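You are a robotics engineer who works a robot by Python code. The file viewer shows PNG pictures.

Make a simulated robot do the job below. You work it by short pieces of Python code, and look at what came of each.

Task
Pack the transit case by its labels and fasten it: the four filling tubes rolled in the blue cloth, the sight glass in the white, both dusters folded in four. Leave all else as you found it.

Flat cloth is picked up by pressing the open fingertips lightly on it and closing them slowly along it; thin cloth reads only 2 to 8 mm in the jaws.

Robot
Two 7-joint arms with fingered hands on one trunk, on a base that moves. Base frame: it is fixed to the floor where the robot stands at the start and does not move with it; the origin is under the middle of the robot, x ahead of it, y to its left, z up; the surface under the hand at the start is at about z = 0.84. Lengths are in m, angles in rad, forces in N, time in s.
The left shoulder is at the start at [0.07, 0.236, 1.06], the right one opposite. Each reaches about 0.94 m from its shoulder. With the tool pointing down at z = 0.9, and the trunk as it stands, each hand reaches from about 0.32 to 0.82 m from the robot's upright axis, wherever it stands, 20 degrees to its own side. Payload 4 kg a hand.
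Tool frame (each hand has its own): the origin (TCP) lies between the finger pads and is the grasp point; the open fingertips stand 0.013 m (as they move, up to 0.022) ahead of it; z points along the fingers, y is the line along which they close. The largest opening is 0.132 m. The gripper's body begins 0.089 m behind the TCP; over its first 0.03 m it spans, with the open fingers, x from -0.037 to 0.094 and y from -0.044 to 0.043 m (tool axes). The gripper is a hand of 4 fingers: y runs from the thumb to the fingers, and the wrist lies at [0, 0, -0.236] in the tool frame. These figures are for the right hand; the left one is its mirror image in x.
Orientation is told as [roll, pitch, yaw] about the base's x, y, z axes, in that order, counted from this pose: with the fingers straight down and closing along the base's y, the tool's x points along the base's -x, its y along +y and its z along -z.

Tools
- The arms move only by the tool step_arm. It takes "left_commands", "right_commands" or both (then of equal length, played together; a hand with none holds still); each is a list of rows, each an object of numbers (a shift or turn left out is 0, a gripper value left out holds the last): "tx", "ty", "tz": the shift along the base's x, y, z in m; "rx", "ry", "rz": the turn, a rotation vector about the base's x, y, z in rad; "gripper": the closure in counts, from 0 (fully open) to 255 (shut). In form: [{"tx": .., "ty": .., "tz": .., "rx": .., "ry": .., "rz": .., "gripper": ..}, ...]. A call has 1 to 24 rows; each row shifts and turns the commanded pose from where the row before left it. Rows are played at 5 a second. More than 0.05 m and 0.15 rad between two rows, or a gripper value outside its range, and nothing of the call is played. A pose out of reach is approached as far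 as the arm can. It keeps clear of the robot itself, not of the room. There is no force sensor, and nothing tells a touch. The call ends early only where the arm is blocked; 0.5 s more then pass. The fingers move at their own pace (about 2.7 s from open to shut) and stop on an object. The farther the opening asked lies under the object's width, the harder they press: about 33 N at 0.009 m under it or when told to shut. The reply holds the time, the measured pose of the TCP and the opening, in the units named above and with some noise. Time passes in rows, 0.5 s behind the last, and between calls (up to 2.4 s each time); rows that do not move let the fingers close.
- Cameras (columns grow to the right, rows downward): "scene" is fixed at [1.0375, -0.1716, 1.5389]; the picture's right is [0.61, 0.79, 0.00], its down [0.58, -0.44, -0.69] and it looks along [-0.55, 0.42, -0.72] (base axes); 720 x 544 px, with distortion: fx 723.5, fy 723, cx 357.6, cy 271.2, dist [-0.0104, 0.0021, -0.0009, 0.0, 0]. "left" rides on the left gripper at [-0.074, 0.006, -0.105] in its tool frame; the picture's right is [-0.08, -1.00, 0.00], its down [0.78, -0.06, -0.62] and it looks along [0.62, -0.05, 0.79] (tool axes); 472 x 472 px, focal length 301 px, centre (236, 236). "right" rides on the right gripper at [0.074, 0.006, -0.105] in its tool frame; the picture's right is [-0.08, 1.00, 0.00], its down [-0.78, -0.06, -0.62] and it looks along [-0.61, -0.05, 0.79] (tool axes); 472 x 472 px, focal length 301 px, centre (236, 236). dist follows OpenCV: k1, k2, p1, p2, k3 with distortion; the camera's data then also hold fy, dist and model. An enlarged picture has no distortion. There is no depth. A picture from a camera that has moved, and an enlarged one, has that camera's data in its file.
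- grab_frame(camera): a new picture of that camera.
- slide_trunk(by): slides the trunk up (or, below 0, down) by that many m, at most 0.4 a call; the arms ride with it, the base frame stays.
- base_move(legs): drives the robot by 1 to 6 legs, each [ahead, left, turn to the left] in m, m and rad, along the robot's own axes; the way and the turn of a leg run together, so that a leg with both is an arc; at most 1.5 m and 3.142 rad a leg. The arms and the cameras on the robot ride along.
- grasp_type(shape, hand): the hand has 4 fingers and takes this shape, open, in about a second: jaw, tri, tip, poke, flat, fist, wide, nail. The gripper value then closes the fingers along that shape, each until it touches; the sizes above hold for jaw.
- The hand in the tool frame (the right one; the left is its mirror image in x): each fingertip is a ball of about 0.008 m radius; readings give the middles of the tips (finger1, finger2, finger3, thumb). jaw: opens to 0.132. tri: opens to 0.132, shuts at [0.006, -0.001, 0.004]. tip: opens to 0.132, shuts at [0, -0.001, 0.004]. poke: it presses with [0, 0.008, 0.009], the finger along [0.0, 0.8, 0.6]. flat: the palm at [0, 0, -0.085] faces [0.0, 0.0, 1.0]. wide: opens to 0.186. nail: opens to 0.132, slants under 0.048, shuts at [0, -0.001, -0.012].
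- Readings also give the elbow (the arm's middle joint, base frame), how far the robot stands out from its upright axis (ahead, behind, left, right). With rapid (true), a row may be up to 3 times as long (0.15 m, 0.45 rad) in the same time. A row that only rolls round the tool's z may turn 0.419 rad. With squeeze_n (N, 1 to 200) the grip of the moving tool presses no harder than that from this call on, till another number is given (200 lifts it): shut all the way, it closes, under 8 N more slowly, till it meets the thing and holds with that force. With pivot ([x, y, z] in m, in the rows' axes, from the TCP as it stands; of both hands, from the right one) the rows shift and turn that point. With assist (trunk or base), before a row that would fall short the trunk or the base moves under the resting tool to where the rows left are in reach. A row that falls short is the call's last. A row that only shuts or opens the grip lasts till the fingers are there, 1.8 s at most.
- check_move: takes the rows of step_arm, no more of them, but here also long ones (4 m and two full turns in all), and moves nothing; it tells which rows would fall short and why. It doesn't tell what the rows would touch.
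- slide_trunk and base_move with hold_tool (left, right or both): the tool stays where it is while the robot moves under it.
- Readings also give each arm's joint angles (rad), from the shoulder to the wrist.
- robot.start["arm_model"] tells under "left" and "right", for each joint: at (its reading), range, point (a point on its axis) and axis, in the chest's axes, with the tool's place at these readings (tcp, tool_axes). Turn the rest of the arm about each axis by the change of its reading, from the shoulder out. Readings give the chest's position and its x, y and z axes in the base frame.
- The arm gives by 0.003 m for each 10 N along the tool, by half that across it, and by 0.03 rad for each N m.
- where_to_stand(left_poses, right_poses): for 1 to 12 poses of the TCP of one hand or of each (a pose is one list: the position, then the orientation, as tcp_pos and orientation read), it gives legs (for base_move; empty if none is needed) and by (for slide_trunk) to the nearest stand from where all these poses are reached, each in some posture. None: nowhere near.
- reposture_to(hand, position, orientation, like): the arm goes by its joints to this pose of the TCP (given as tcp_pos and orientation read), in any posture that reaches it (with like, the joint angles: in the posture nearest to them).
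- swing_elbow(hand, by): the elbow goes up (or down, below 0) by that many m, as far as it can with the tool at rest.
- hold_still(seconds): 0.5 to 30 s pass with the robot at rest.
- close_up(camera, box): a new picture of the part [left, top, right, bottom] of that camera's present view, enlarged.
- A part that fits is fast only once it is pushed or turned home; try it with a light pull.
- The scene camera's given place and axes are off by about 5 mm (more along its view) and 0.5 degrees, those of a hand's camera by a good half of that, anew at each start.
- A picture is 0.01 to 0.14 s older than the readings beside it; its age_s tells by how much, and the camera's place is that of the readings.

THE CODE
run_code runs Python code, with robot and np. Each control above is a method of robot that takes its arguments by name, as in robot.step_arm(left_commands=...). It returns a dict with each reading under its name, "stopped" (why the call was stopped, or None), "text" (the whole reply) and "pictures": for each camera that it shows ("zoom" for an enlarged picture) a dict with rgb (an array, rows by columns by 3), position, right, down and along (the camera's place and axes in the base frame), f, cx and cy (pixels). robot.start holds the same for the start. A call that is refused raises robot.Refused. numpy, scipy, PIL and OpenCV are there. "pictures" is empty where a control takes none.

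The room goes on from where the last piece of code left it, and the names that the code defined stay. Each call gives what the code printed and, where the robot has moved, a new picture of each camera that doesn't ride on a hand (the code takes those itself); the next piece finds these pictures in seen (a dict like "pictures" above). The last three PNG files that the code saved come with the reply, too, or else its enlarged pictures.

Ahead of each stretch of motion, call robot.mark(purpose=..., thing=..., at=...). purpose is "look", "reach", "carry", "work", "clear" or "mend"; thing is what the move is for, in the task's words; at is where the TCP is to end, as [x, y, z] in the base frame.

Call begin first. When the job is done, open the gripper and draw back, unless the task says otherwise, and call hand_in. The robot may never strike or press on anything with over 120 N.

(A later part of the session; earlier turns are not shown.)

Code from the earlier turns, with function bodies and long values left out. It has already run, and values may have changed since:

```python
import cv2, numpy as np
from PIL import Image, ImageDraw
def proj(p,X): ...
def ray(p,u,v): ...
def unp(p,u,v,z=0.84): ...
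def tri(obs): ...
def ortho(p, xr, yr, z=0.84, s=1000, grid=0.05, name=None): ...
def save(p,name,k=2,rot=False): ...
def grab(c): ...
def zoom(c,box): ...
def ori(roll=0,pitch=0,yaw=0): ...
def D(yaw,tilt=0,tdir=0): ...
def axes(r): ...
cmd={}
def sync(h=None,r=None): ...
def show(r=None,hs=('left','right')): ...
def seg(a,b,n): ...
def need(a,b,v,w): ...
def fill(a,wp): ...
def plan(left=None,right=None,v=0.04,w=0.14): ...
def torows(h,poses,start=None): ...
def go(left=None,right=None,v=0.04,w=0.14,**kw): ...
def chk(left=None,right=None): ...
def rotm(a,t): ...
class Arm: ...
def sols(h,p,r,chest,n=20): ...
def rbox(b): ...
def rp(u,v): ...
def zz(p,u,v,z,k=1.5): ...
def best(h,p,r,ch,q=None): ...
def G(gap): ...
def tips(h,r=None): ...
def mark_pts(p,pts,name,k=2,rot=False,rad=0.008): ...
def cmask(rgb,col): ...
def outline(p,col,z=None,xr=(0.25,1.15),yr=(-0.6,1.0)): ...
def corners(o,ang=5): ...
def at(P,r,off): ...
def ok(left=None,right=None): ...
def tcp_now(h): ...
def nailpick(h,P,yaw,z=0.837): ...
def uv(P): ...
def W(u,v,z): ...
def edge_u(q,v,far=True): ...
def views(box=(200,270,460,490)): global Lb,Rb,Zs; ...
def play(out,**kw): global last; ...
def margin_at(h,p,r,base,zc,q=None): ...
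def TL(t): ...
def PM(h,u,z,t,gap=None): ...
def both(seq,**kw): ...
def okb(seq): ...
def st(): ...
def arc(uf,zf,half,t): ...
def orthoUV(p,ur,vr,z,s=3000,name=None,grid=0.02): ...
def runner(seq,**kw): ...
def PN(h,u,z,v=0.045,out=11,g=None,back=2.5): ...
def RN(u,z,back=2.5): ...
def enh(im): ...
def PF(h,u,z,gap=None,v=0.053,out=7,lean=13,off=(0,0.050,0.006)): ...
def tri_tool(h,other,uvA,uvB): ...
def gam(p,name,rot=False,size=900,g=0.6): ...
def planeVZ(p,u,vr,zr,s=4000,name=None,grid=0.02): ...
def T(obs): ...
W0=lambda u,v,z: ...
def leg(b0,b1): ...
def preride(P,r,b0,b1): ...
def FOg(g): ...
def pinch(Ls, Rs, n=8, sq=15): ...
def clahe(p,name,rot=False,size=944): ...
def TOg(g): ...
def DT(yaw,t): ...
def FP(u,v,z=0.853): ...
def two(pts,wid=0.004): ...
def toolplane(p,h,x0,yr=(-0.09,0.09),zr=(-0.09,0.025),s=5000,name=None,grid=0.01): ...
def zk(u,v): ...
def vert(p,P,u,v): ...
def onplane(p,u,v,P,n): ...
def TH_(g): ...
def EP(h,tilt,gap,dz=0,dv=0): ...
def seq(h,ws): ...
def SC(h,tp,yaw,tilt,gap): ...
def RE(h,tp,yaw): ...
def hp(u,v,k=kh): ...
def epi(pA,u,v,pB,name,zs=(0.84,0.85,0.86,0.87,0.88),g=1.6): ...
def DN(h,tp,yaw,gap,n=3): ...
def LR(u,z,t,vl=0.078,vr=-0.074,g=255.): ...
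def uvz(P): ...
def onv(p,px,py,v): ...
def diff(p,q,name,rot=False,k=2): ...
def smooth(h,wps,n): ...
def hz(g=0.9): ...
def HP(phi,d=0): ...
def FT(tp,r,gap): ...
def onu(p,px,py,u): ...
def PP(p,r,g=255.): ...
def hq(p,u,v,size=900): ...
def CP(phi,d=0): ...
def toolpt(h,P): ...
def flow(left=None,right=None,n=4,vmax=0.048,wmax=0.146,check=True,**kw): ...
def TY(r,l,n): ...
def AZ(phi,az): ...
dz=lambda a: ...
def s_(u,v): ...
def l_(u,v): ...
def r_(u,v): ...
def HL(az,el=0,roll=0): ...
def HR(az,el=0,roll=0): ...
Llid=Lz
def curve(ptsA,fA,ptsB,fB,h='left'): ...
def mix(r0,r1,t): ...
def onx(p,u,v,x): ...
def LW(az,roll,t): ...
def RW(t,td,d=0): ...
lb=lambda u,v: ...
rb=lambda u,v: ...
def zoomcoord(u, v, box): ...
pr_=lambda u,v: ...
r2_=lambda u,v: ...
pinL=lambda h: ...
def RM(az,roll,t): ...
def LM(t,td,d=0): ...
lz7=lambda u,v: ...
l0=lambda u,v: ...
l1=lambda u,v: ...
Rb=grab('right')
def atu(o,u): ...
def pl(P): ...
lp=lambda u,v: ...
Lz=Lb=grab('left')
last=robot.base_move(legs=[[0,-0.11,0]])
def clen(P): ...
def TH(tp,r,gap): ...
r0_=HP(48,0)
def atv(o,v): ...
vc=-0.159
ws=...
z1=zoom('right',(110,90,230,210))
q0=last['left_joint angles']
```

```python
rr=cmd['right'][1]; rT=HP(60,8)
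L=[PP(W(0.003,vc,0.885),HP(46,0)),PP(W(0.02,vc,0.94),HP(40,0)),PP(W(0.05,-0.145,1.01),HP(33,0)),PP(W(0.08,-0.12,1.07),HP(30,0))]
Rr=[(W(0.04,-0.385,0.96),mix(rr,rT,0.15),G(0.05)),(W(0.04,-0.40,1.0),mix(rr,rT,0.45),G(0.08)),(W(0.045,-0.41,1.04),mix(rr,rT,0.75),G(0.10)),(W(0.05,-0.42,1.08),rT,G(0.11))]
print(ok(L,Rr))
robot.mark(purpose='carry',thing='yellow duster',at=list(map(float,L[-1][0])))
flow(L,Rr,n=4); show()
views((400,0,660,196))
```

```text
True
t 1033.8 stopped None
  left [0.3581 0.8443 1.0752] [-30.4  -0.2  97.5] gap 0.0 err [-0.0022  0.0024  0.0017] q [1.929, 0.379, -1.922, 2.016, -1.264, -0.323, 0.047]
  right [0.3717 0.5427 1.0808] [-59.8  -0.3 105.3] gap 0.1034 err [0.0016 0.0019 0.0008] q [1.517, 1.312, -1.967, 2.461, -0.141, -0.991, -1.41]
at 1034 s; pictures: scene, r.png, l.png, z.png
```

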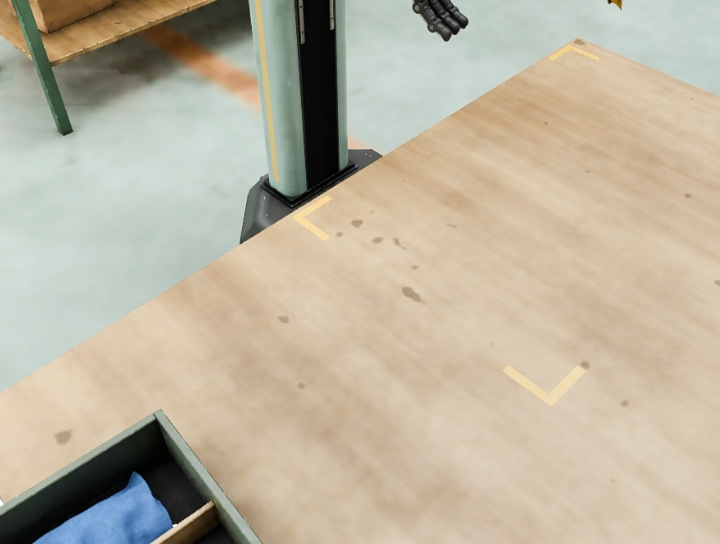

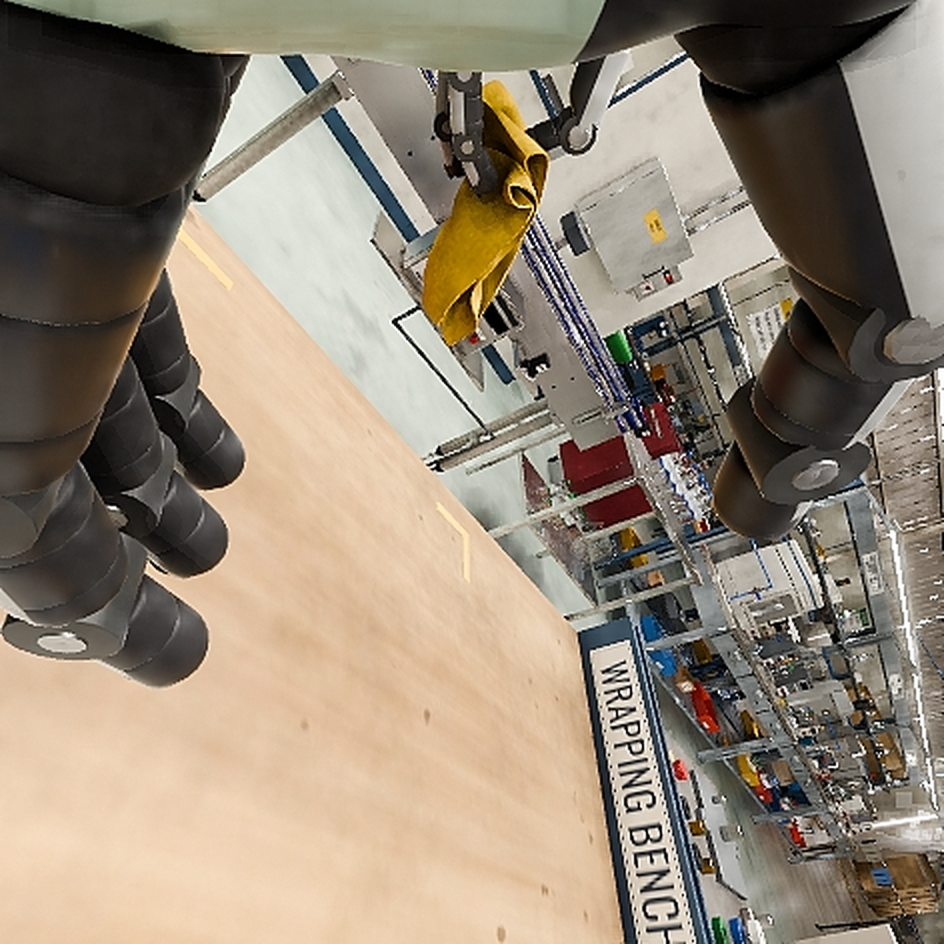

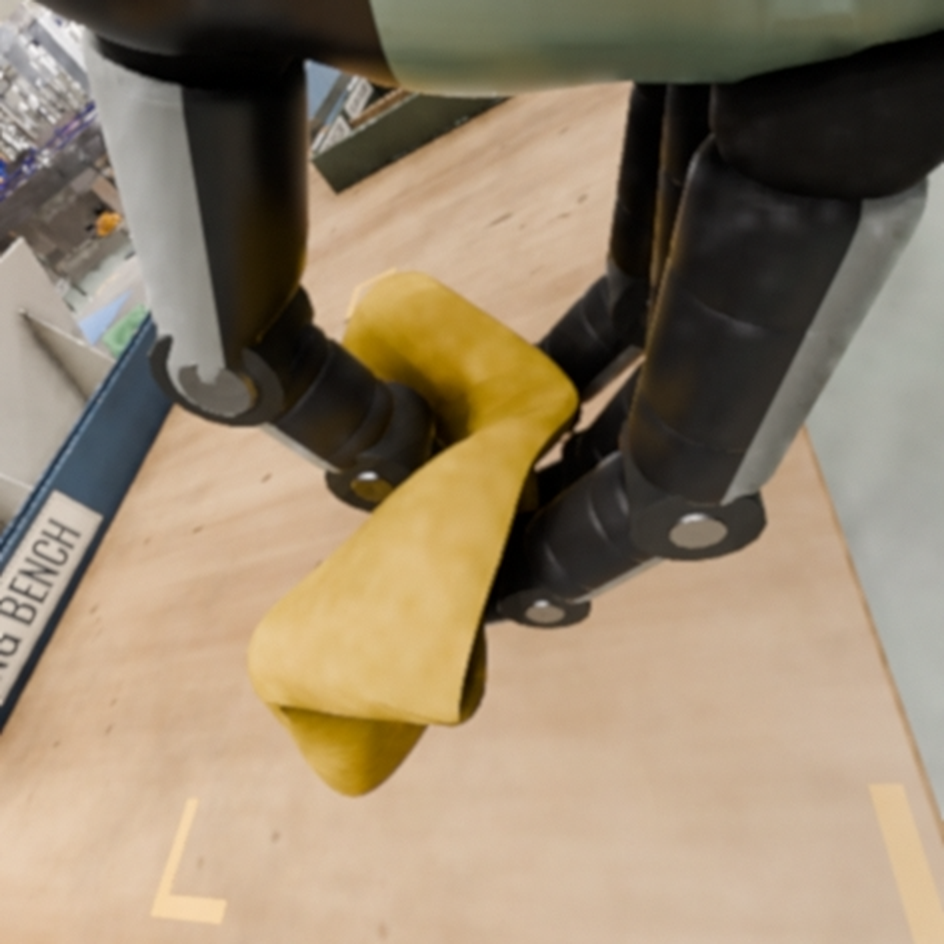

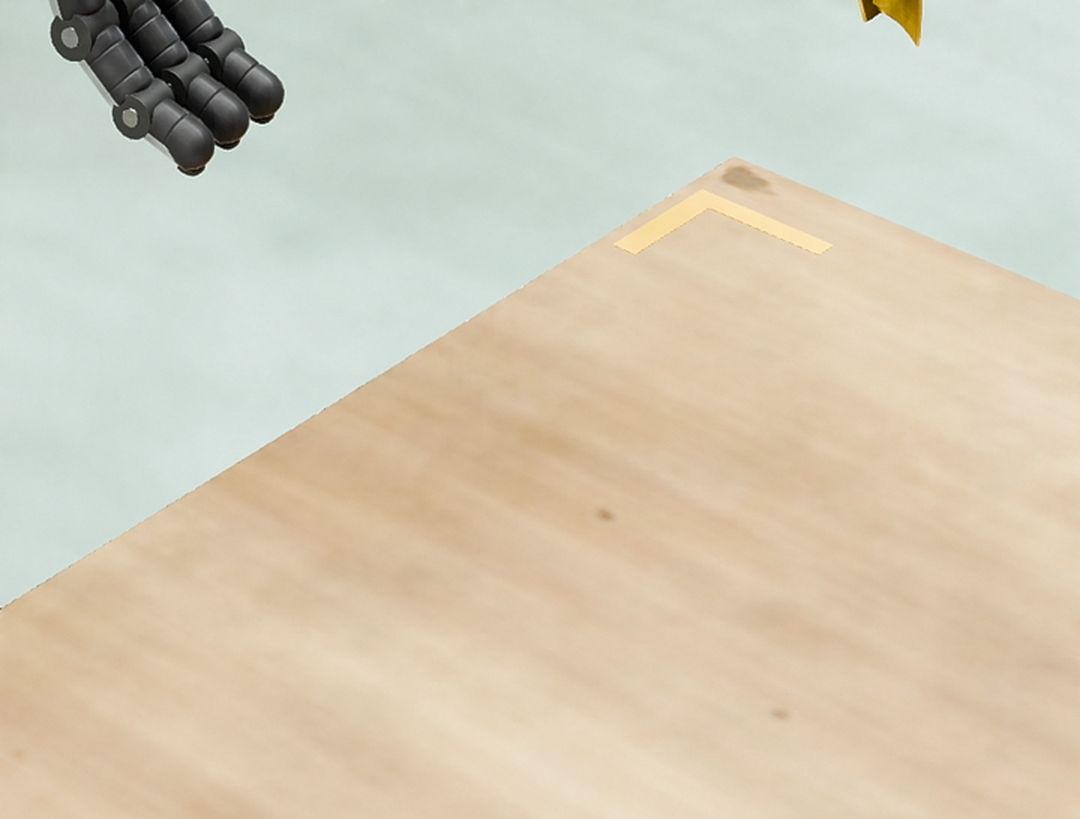

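```python
pics={k:v for k,v in list(globals().items()) if isinstance(v,dict) and 'rgb' in v and 'along' in v}
for k,v in robot.start['pictures'].items(): pics['start_'+k]=v
Pts=np.array([[0.1,-0.95,1.2],[0.1,-0.7,0.1],[0.3,-0.95,1.1],[-0.1,-0.7,0.1]])
good=[]
for k,p in pics.items():
    q=proj(p,Pts); H_,W_=p['rgb'].shape[:2]; ins=(q[:,0]>0)&(q[:,0]<W_)&(q[:,1]>0)&(q[:,1]<H_)
    if ins.any(): print(k,p['position'].round(2),ins,q[ins].round(0).tolist()); good.append(k)
print(len(pics), last['stands out'], last['right_elbow'])
```

```text
L1 [0.51 0.32 1.37] [False  True False  True] [[464.0, 142.0], [441.0, 183.0]]
Lb [0.29 0.91 1.16] [False  True False False] [[34.0, 387.0]]
Lb0 [0.36 1.12 0.92] [False  True False  True] [[324.0, 120.0], [314.0, 152.0]]
Lb1 [0.38 1.09 0.88] [False  True False  True] [[333.0, 106.0], [323.0, 141.0]]
Lz2 [0.37 1.12 0.9 ] [False  True False  True] [[272.0, 178.0], [254.0, 237.0]]
Lprev [0.37 1.09 0.91] [False  True False  True] [[320.0, 124.0], [310.0, 157.0]]
start_left [0.5  0.32 1.18] [False False False  True] [[467.0, 206.0]]
55 [0.595, 0.288, 0.405, 0.636] [0.0642, 0.1676, 1.3153]
at 1034 s; pictures: none, as the robot has not moved
```

```python
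ims=[]
for k in ['L1','start_left','Lz2','Lb0']:
    p=pics[k]; im=cv2.resize(p['rgb'],(944,944),interpolation=cv2.INTER_CUBIC).copy()
    for z,c in ((0.0,(255,0,0)),(1.3,(0,255,0))):
        P=np.array([[-0.2,-0.2,z],[-0.2,-0.8 if z==0 else -1.1,z],[0.44,-0.8 if z==0 else -1.1,z],[0.44,-0.2,z]])
        Q=np.concatenate([np.linspace(P[i],P[i+1],20) for i in range(3)]); q=proj(p,Q)*2
        for a in q:
            if a[0]>-1000: cv2.circle(im,(int(a[0]),int(a[1])),2,c,-1)
    ims.append(im[::-1,::-1])
Image.fromarray(np.vstack([np.hstack(ims[:2]),np.hstack(ims[2:])])).save('a.png')
```

```text
at 1034 s; pictures: a.png
```

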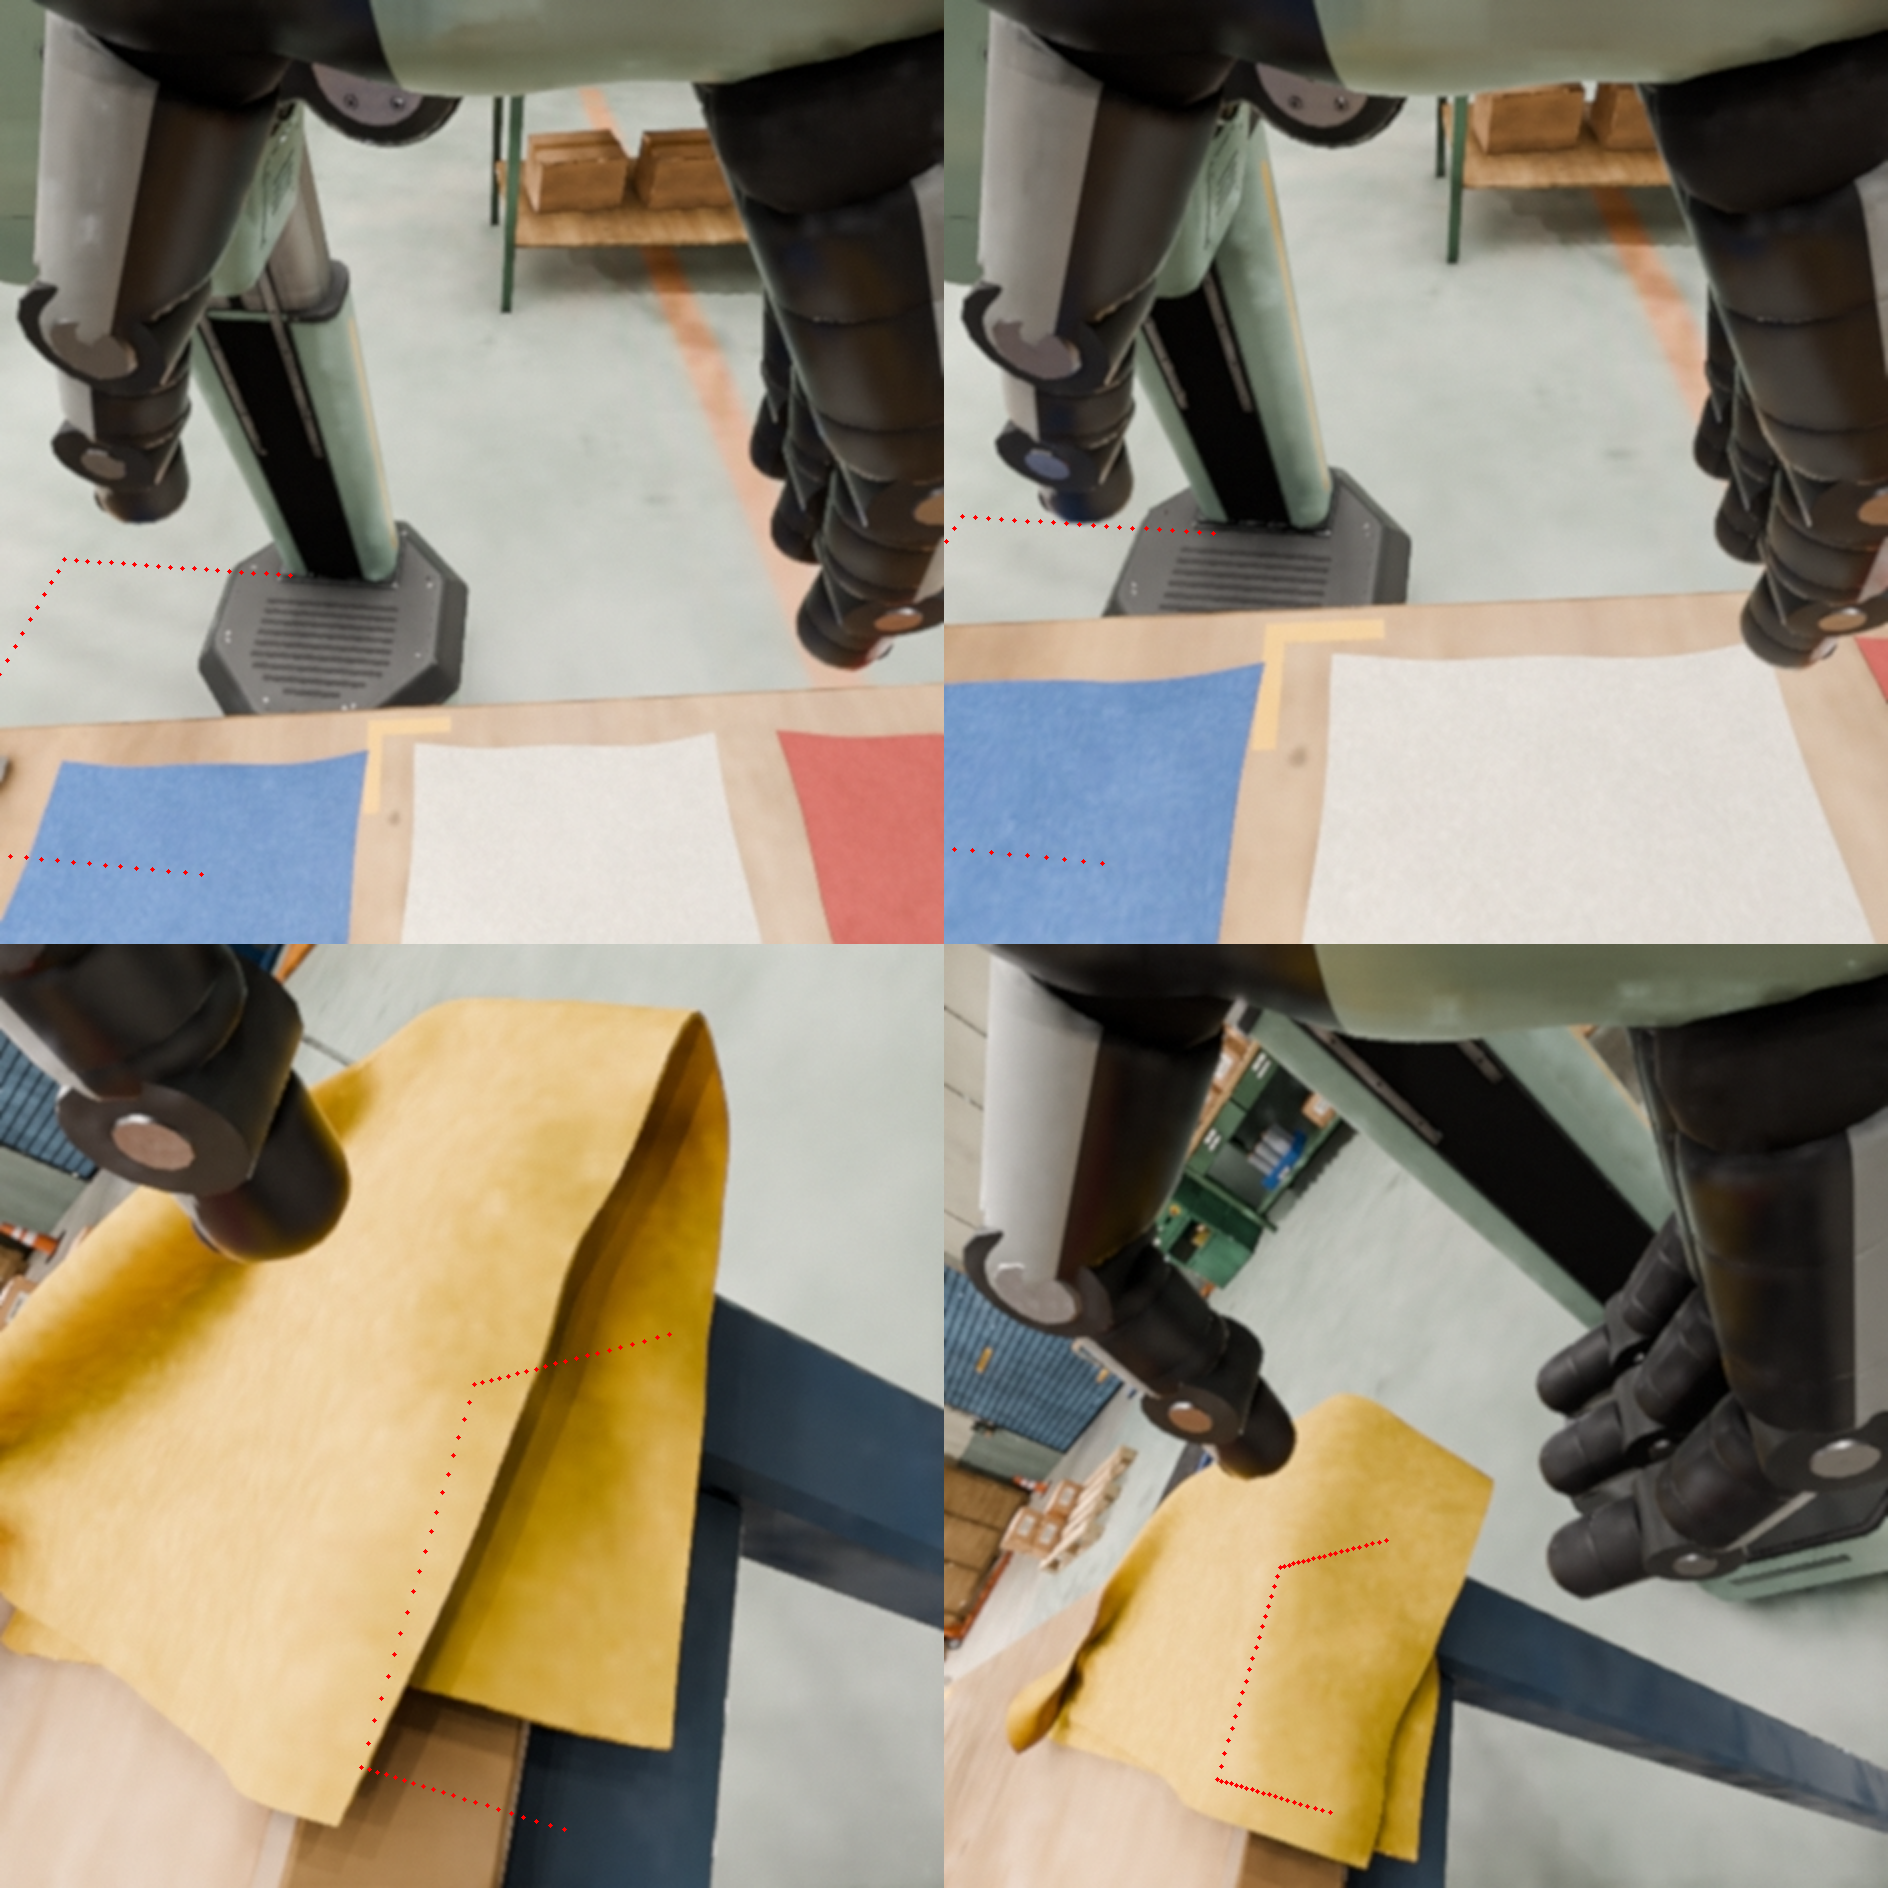

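```python
b0=last['robot x, y, heading']; b1=[0.125,-0.42,0.044]
robot.mark(purpose='carry',thing='yellow duster',at=[0.69,-0.32,1.07])
gR=cmd['right'][2]
last=robot.base_move(legs=[leg(b0,b1)]); sync(); cmd['left'][2]=255.; cmd['right'][2]=gR
show(); print(last['robot x, y, heading'],last['chest position'])
views((0,380,220,544))
```

```text
t 1040.1 stopped None
  left [ 0.638  -0.3421  1.0747] [-30.3  -0.3  92.6] gap 0.0 err [0. 0. 0.] q [1.929, 0.38, -1.922, 2.018, -1.264, -0.323, 0.047]
  right [ 0.6252 -0.6428  1.0796] [-59.8  -0.2 100.6] gap 0.1076 err [0. 0. 0.] q [1.518, 1.311, -1.965, 2.463, -0.148, -0.995, -1.407]
[0.0778, -0.4373, 0.042] [0.0822, -0.4397, 1.334]
at 1041 s; pictures: scene, r.png, l.png, z.png
```

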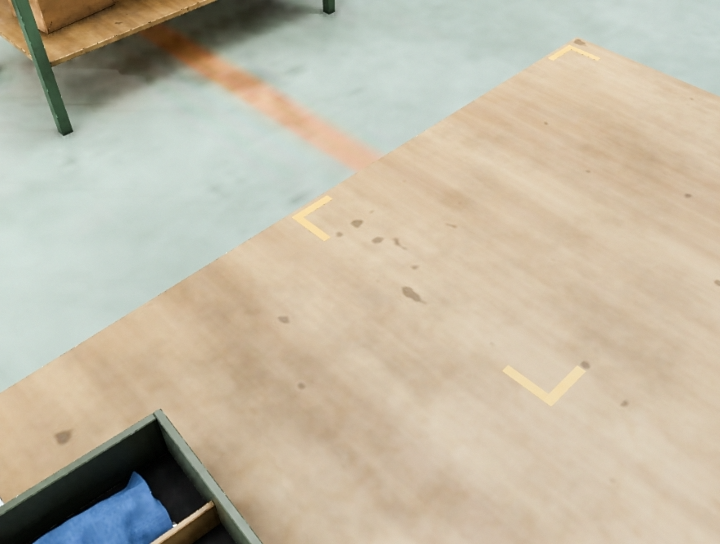

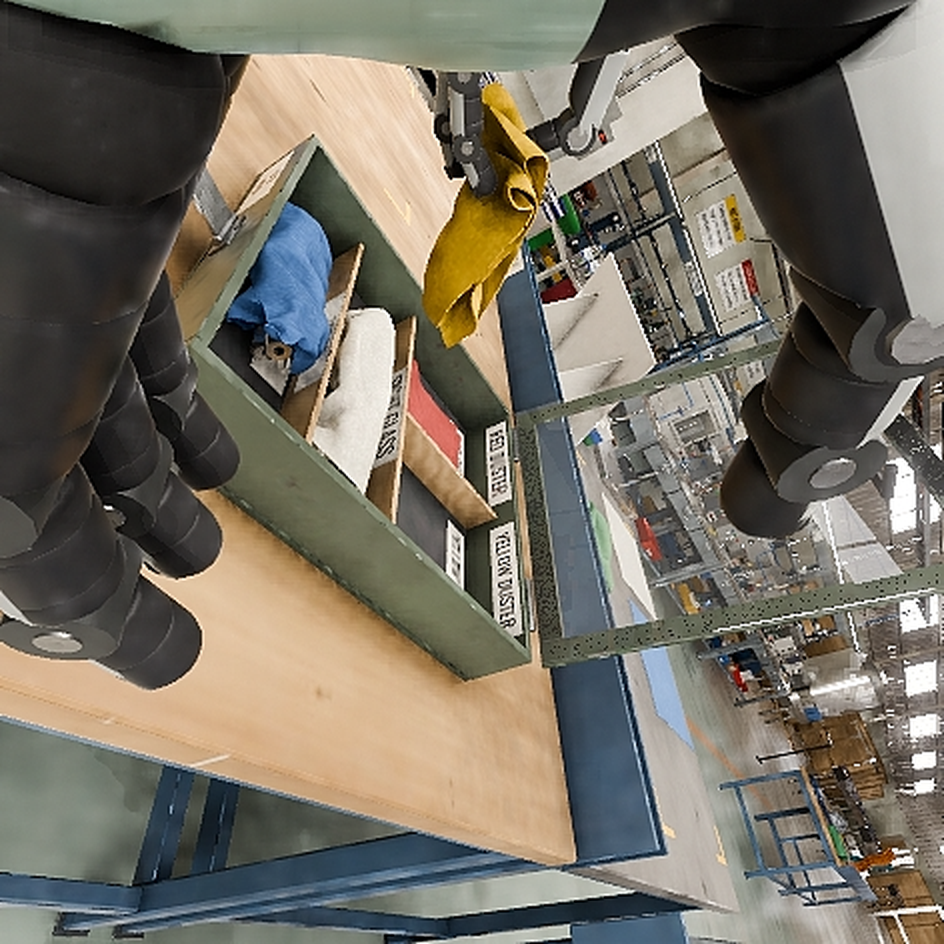

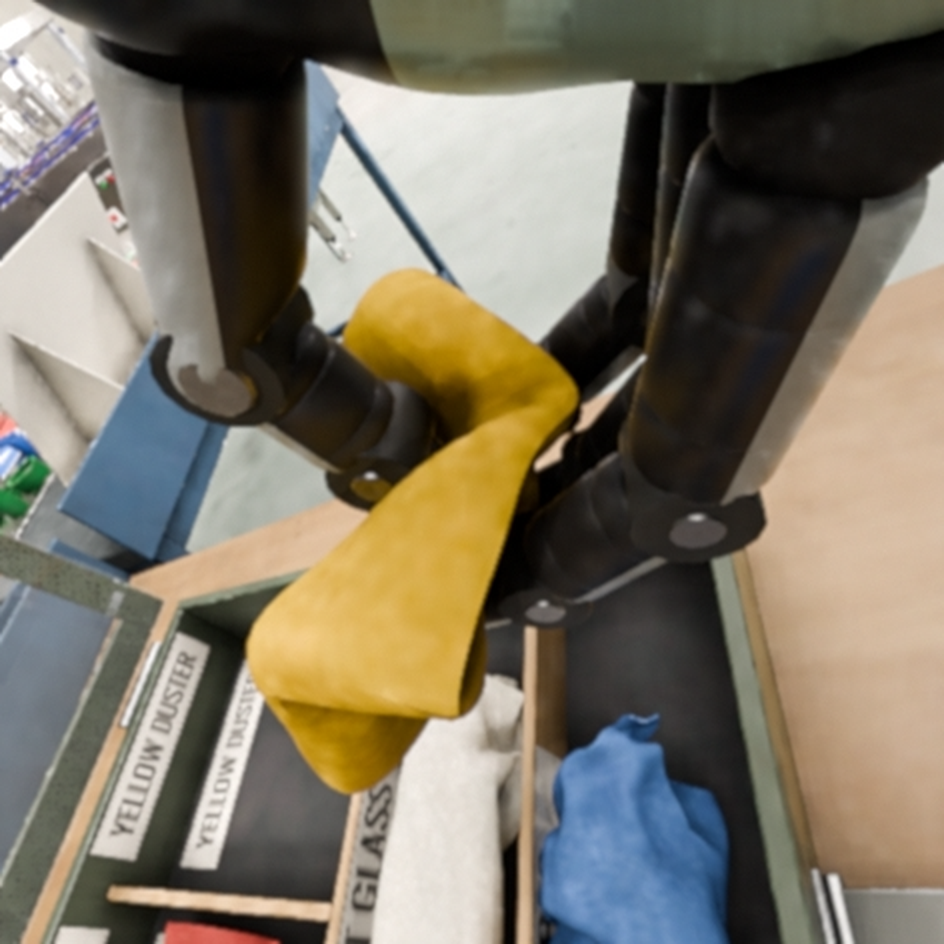

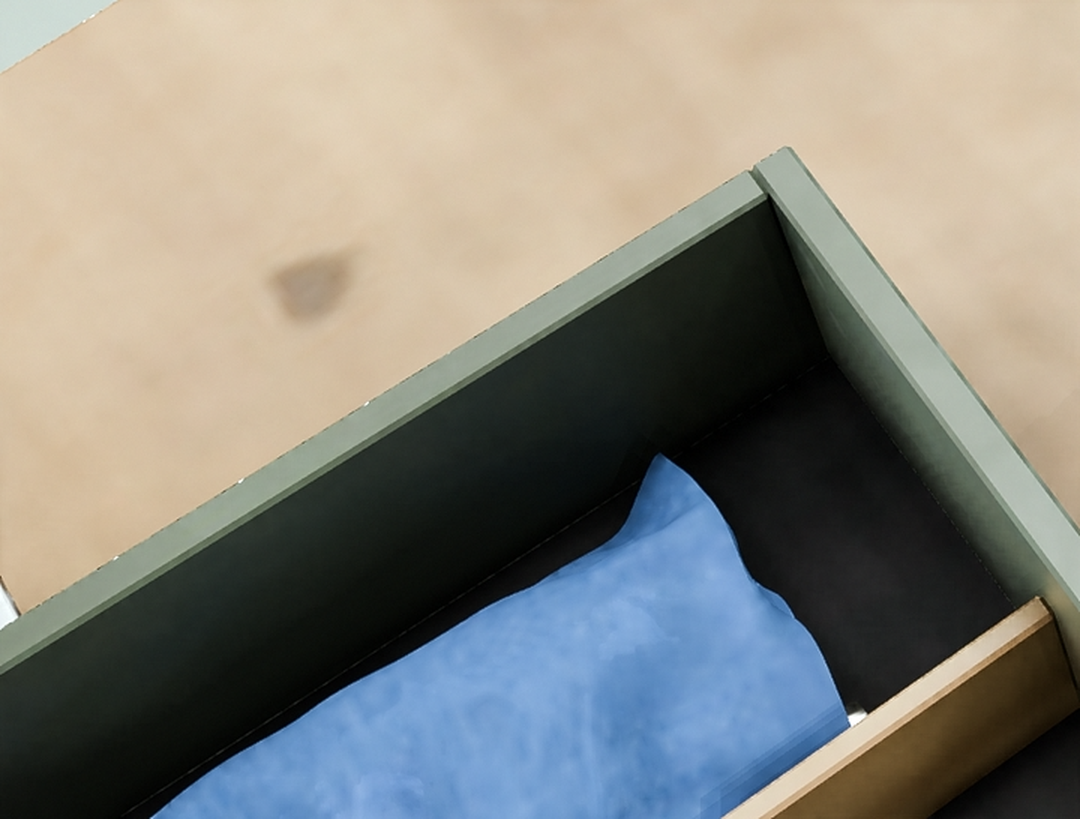

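```python
Rfar=Rb; Lfar=Lb; Lz=Lb; Rz=Rb
z1=zoom('right',(260,220,400,400)); gam(z1,'z1.png',rot=True,size=800,g=0.8)
print('bay corners')
T([l_(110,895),r_(495,517)])   # centre divider at back wall (top)
T([l_(330,912),r_(408,418)])
T([l_(172,603),r_(528,657)])   # back right top corner
ortho(Lb,(0.55,1.05),(-0.50,-0.2),z=0.847,s=2000,grid=0.02,name='a.png')
print([ (k,globals()[k]['position'].round(2)) for k in ['Rlid','Rcase','Lcase']])
```

```text
bay corners
[ 0.9981 -0.2564  0.8851] [ 0.5731 -1.2896] [0.0003 0.0003]
[ 0.8223 -0.2652  0.8838] [ 0.3976 -1.2763] [0.0013 0.0013]
[ 1.012  -0.4375  0.9135] [ 0.5642 -1.471 ] [0.0035 0.0035]
[('Rlid', array([ 0.61, -0.52,  1.07])), ('Rcase', array([ 0.75, -0.43,  1.09])), ('Lcase', array([ 0.76, -0.02,  1.09]))]
at 1041 s; pictures: z1.png, a.png
```

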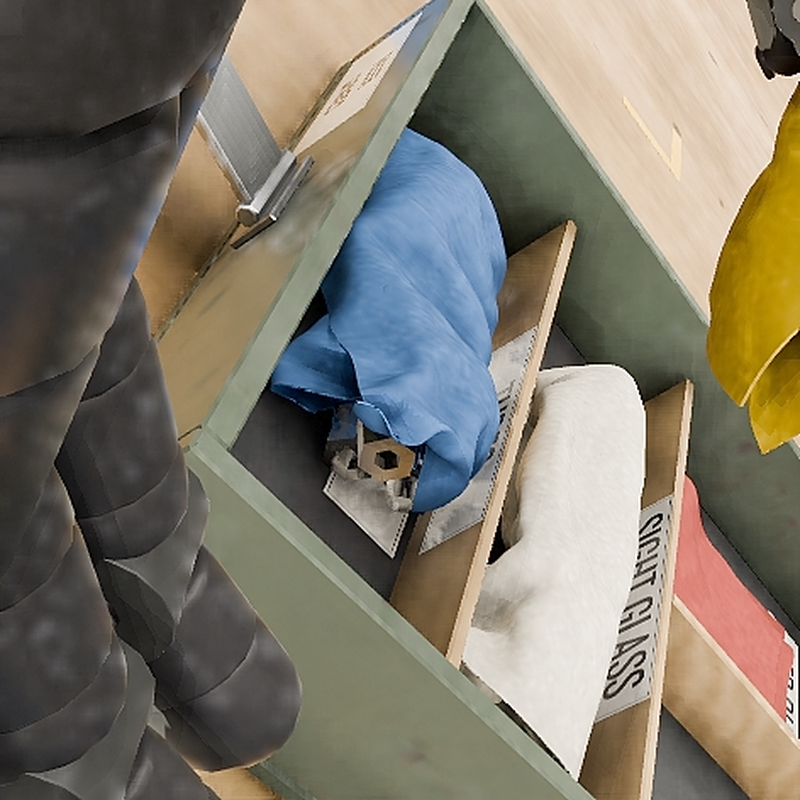

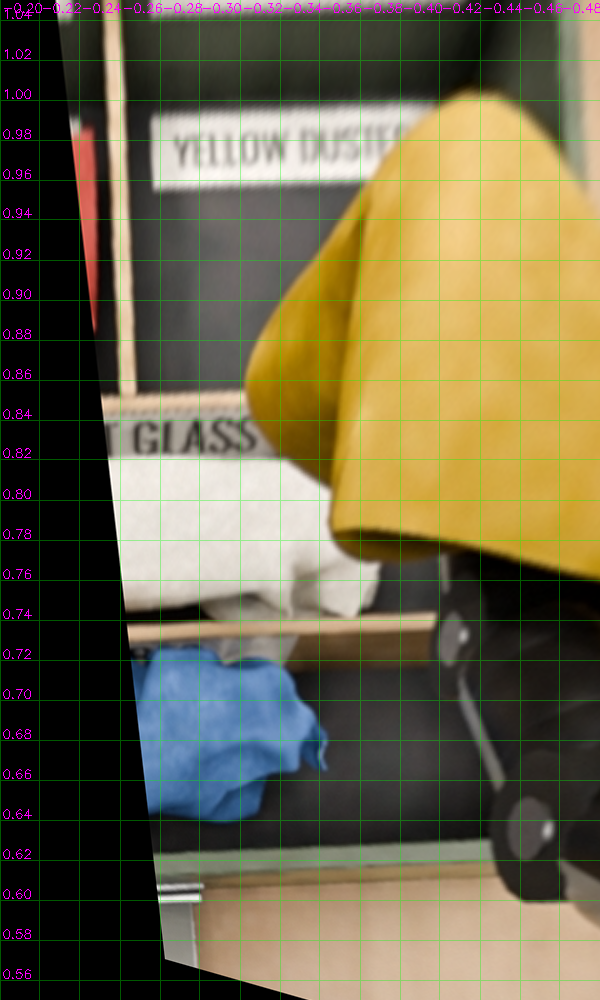

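```python
ca=np.radians(2.4); ex=np.array([np.cos(ca),np.sin(ca),0]); ey=np.array([-np.sin(ca),np.cos(ca),0]); C0=np.array([1.003,-0.256,0])  # case frame: origin back-wall outer middle
def cz(P): P=np.asarray(P); return np.array([(P-C0)@ex,(P-C0)@ey,P[2]]).round(4)
def CW(a,b,z): return C0+a*ex+b*ey+[0,0,z]
def atb(o,b):
    p=o[0]; d=ray(*o); t=(b-(p['position']-C0)@ey)/(d@ey); return cz(p['position']+t*d)
for P in [(0.596,-0.086,.913),(0.613,-0.459,.913),(0.993,-0.071,.913),(1.008,-0.445,.913)]: print(cz(np.array(P)))
for nm,px in [('FR',(188,343)),('FL',(313,136)),('BR',(530,658)),('BL',(510,405))]: print(nm,cz(unp(*r_(*px),0.913)))
z1=zoom('right',(0,110,220,330)); gam(z1,'z1.png',rot=True,size=1100,g=0.8)
z2=zoom('right',(160,120,240,200)); gam(z2,'z2.png',rot=True,size=800,g=0.8)
z3=zoom('left',(0,0,220,220)); gam(z3,'z3.png',rot=True,size=800,g=0.8)
```

```text
[-0.3995  0.1869  0.913 ]
[-0.3982 -0.1865  0.913 ]
[-0.0022  0.1853  0.913 ]
[-0.0029 -0.189   0.913 ]
FR [-0.4006 -0.1865  0.913 ]
FL [-0.3983  0.1729  0.913 ]
BR [-0.0016 -0.1837  0.913 ]
BL [0.0035 0.1987 0.913 ]
at 1041 s; pictures: z1.png, z2.png, z3.png
```

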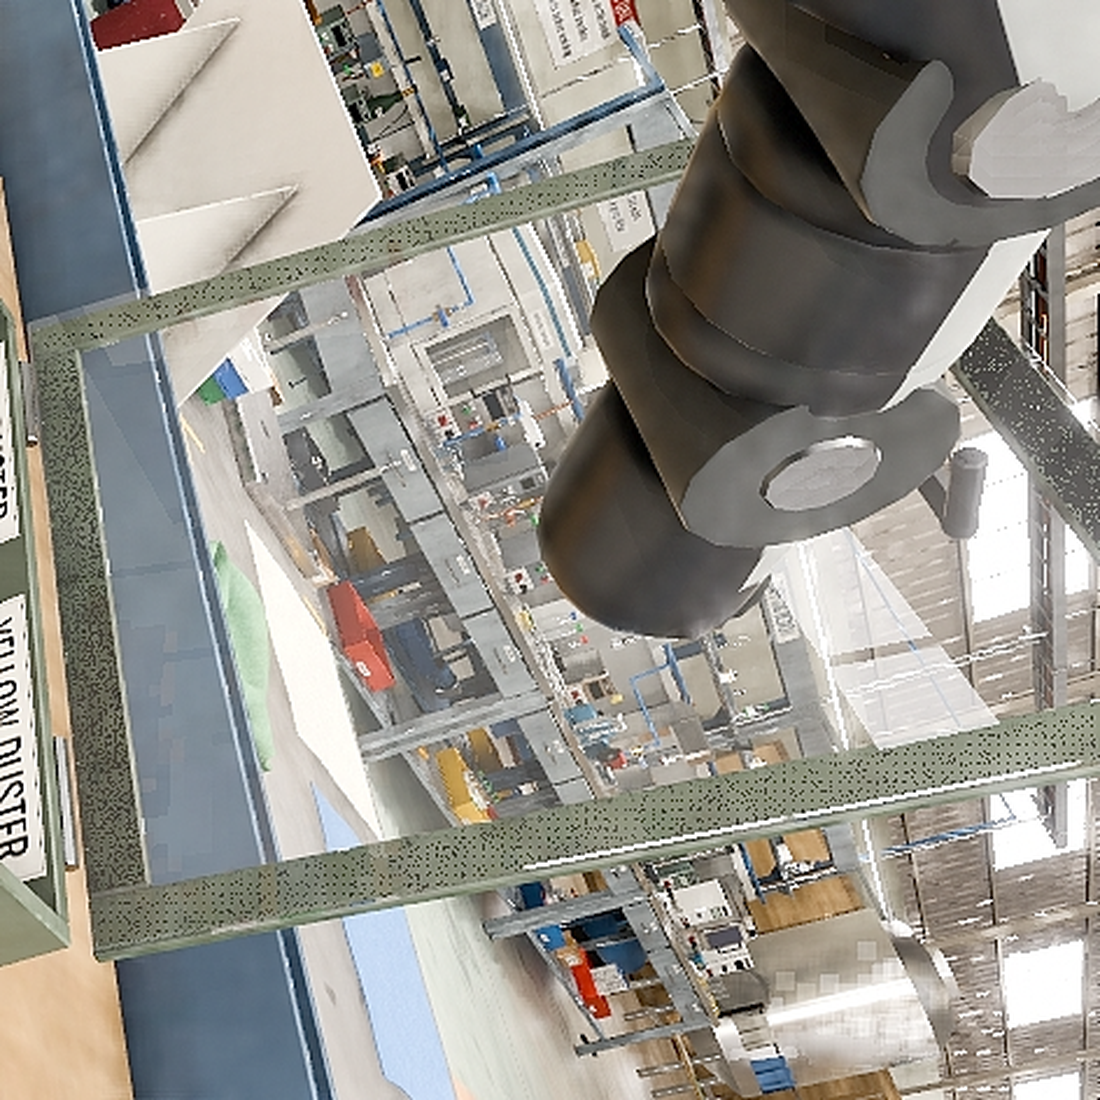

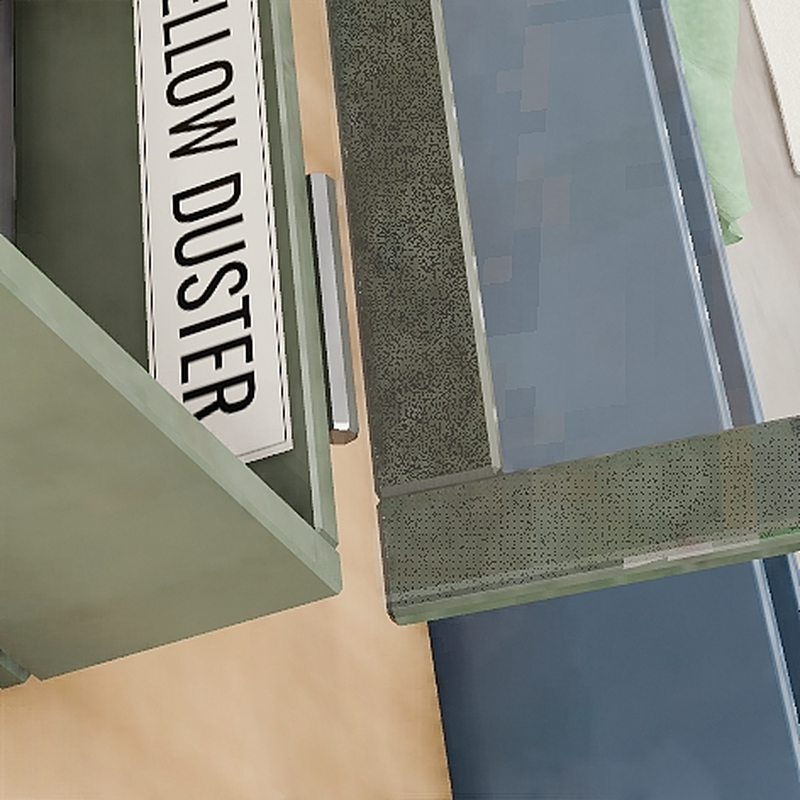

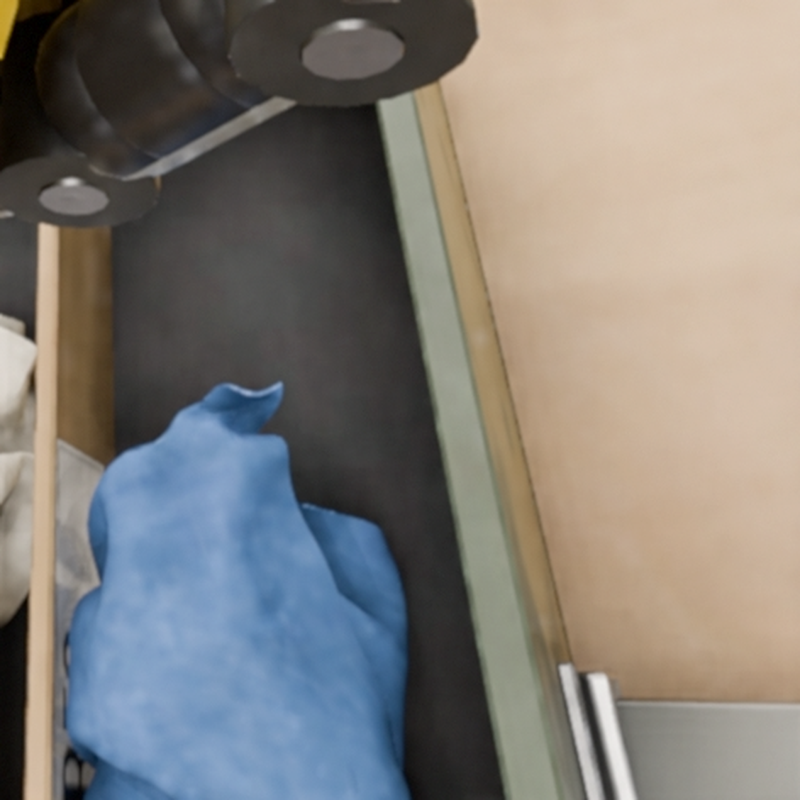

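```python
Zlid=z1
o=lambda u,v,p=Zlid,s=1100:(p,)+hq(p,u,v,s)
for px in [(97,955),(600,862),(1100,768)]: print('right edge',atb(o(*px),-0.187))
for px in [(27,325),(380,225),(700,140)]: print('left edge',atb(o(*px),0.187))
for px in [(148,882),(600,795),(1100,702)]: print('right inner',atb(o(*px),-0.157))
o2=lambda u,v:(z2,)+hq(z2,u,v,800)
print('hinge',[atb(o2(343,437),b) for b in (-0.15,-0.14,-0.13)],'BRtop',atb(o2(340,593),-0.187),'lid corner',atb(o2(387,615),-0.187),atb(o2(395,626),-0.187))
gam(Llid,'a.png',rot=False,size=1000,g=1.0)
```

```text
right edge [ 0.0114 -0.187   0.9204]
right edge [ 0.0424 -0.187   1.0978]
right edge [ 0.0678 -0.187   1.2488]
left edge [0.012  0.187  0.9158]
left edge [0.0474 0.187  1.1051]
left edge [0.0797 0.187  1.2591]
right inner [ 0.0226 -0.157   0.94  ]
right inner [ 0.0524 -0.157   1.1052]
right inner [ 0.083  -0.157   1.2634]
hinge [array([ 0.0092, -0.15  ,  0.9142]), array([ 0.0249, -0.14  ,  0.9073]), array([ 0.0407, -0.13  ,  0.9003])] BRtop [ 0.0003 -0.187   0.9147] lid corner [ 0.0126 -0.187   0.9184] [ 0.0173 -0.187   0.9178]
at 1041 s; pictures: a.png
```

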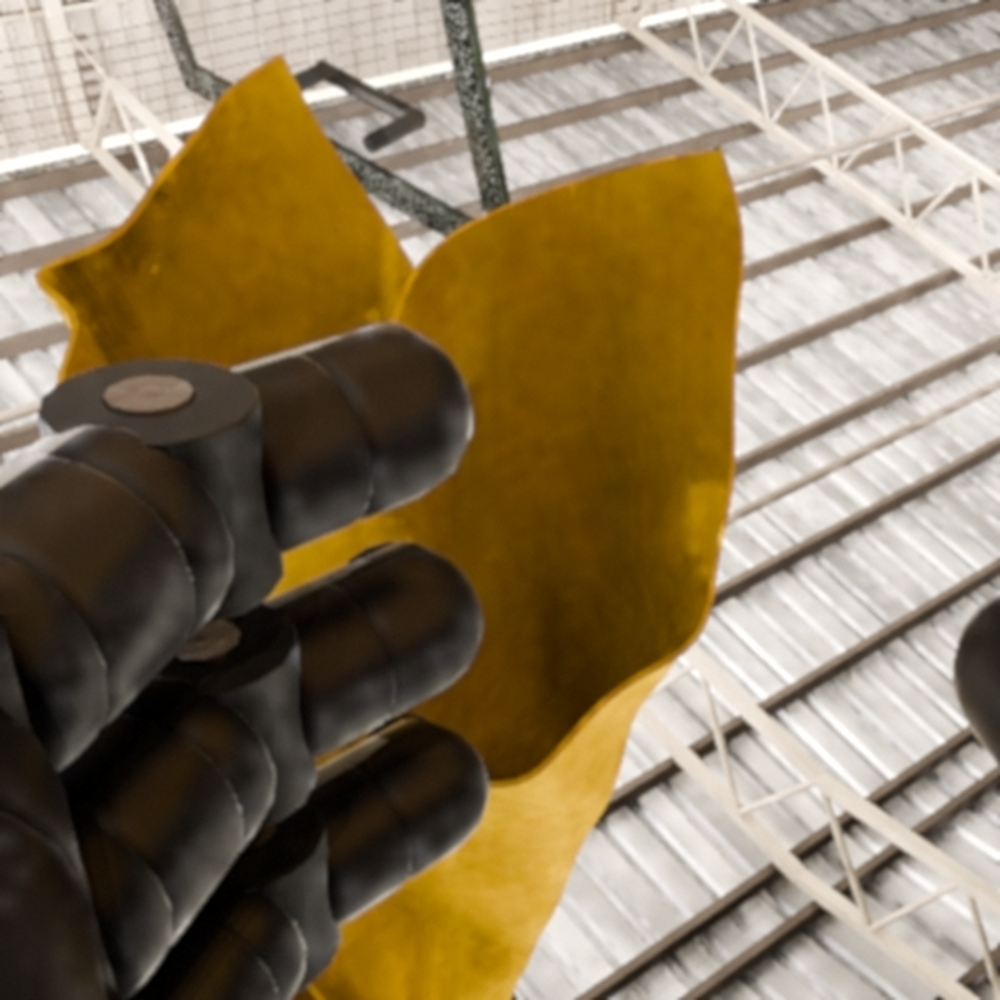

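```python
ll=lambda u,v:(Llid,u*Llid['rgb'].shape[1]/1000,v*Llid['rgb'].shape[0]/1000)
X,e=tri([ll(325,70),o(960,528)]); print('right corner',cz(X),e)
Hh=np.array([0.007,0,0.914])
def lidc(c,ang=100):
    d=np.array([-np.cos(np.radians(ang)),0,np.sin(np.radians(ang))]); n=np.array([np.sin(np.radians(ang)),0,np.cos(np.radians(ang))])
    return np.array([(c-Hh)@d,c[1],(c-Hh)@n]).round(4)
print(lidc(cz(X)))
def onlid(ob,off,ang=100):
    n=np.sin(np.radians(ang))*ex+np.array([0,0,np.cos(np.radians(ang))]); P0=CW(Hh[0],0,Hh[2])+off*n
    p=ob[0]; d=ray(*ob); return lidc(cz(p['position']+d*((P0-p['position'])@n)/(d@n)),ang)
for off in (0.01,0.02): print('base R',onlid(o(967,455),off),'base L',onlid(ll(372,143),off))
for off in (0.04,0.05,0.06): print(off,'corner R',onlid(o(960,528),off),onlid(ll(325,70),off),'corner L',onlid(ll(420,118),off))
for px in [(990,318),(1100,440),(960,365),(1100,555)]: print('top edge',onlid(o(*px),0.005))
print(onlid(ll(190,88),0.005),onlid(ll(450,232),0.005),onlid(o(97,955),0.005),onlid(o(1100,768),0.005),onlid(o(700,140),0.005))
```

```text
right corner [ 0.1186 -0.0487  1.2693] [0.003002562113812385, 0.003002562113812423]
[ 0.3693 -0.0487  0.0482]
base R [ 0.3671 -0.0453  0.01  ] base L [0.372  0.0514 0.01  ]
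base R [ 0.3717 -0.0374  0.02  ] base L [0.3826 0.034  0.02  ]
0.04 corner R [ 0.3627 -0.0562  0.04  ] [ 0.3653 -0.0359  0.04  ] corner L [0.3636 0.0655 0.04  ]
0.05 corner R [ 0.3669 -0.0489  0.0501] [ 0.3751 -0.0542  0.05  ] corner L [0.3733 0.0496 0.05  ]
0.06 corner R [ 0.3712 -0.0417  0.06  ] [ 0.3849 -0.0724  0.06  ] corner L [0.383  0.0337 0.06  ]
top edge [0.4033 0.0166 0.005 ]
top edge [ 0.4063 -0.0566  0.005 ]
top edge [ 0.3829 -0.0042  0.005 ]
top edge [ 0.3815 -0.106   0.005 ]
[ 0.4083 -0.1736  0.005 ] [0.4019 0.125  0.005 ] [ 0.0067 -0.1861  0.005 ] [ 0.3417 -0.1853  0.005 ] [0.3497 0.1788 0.005 ]
at 1041 s; pictures: none, as the robot has not moved
```

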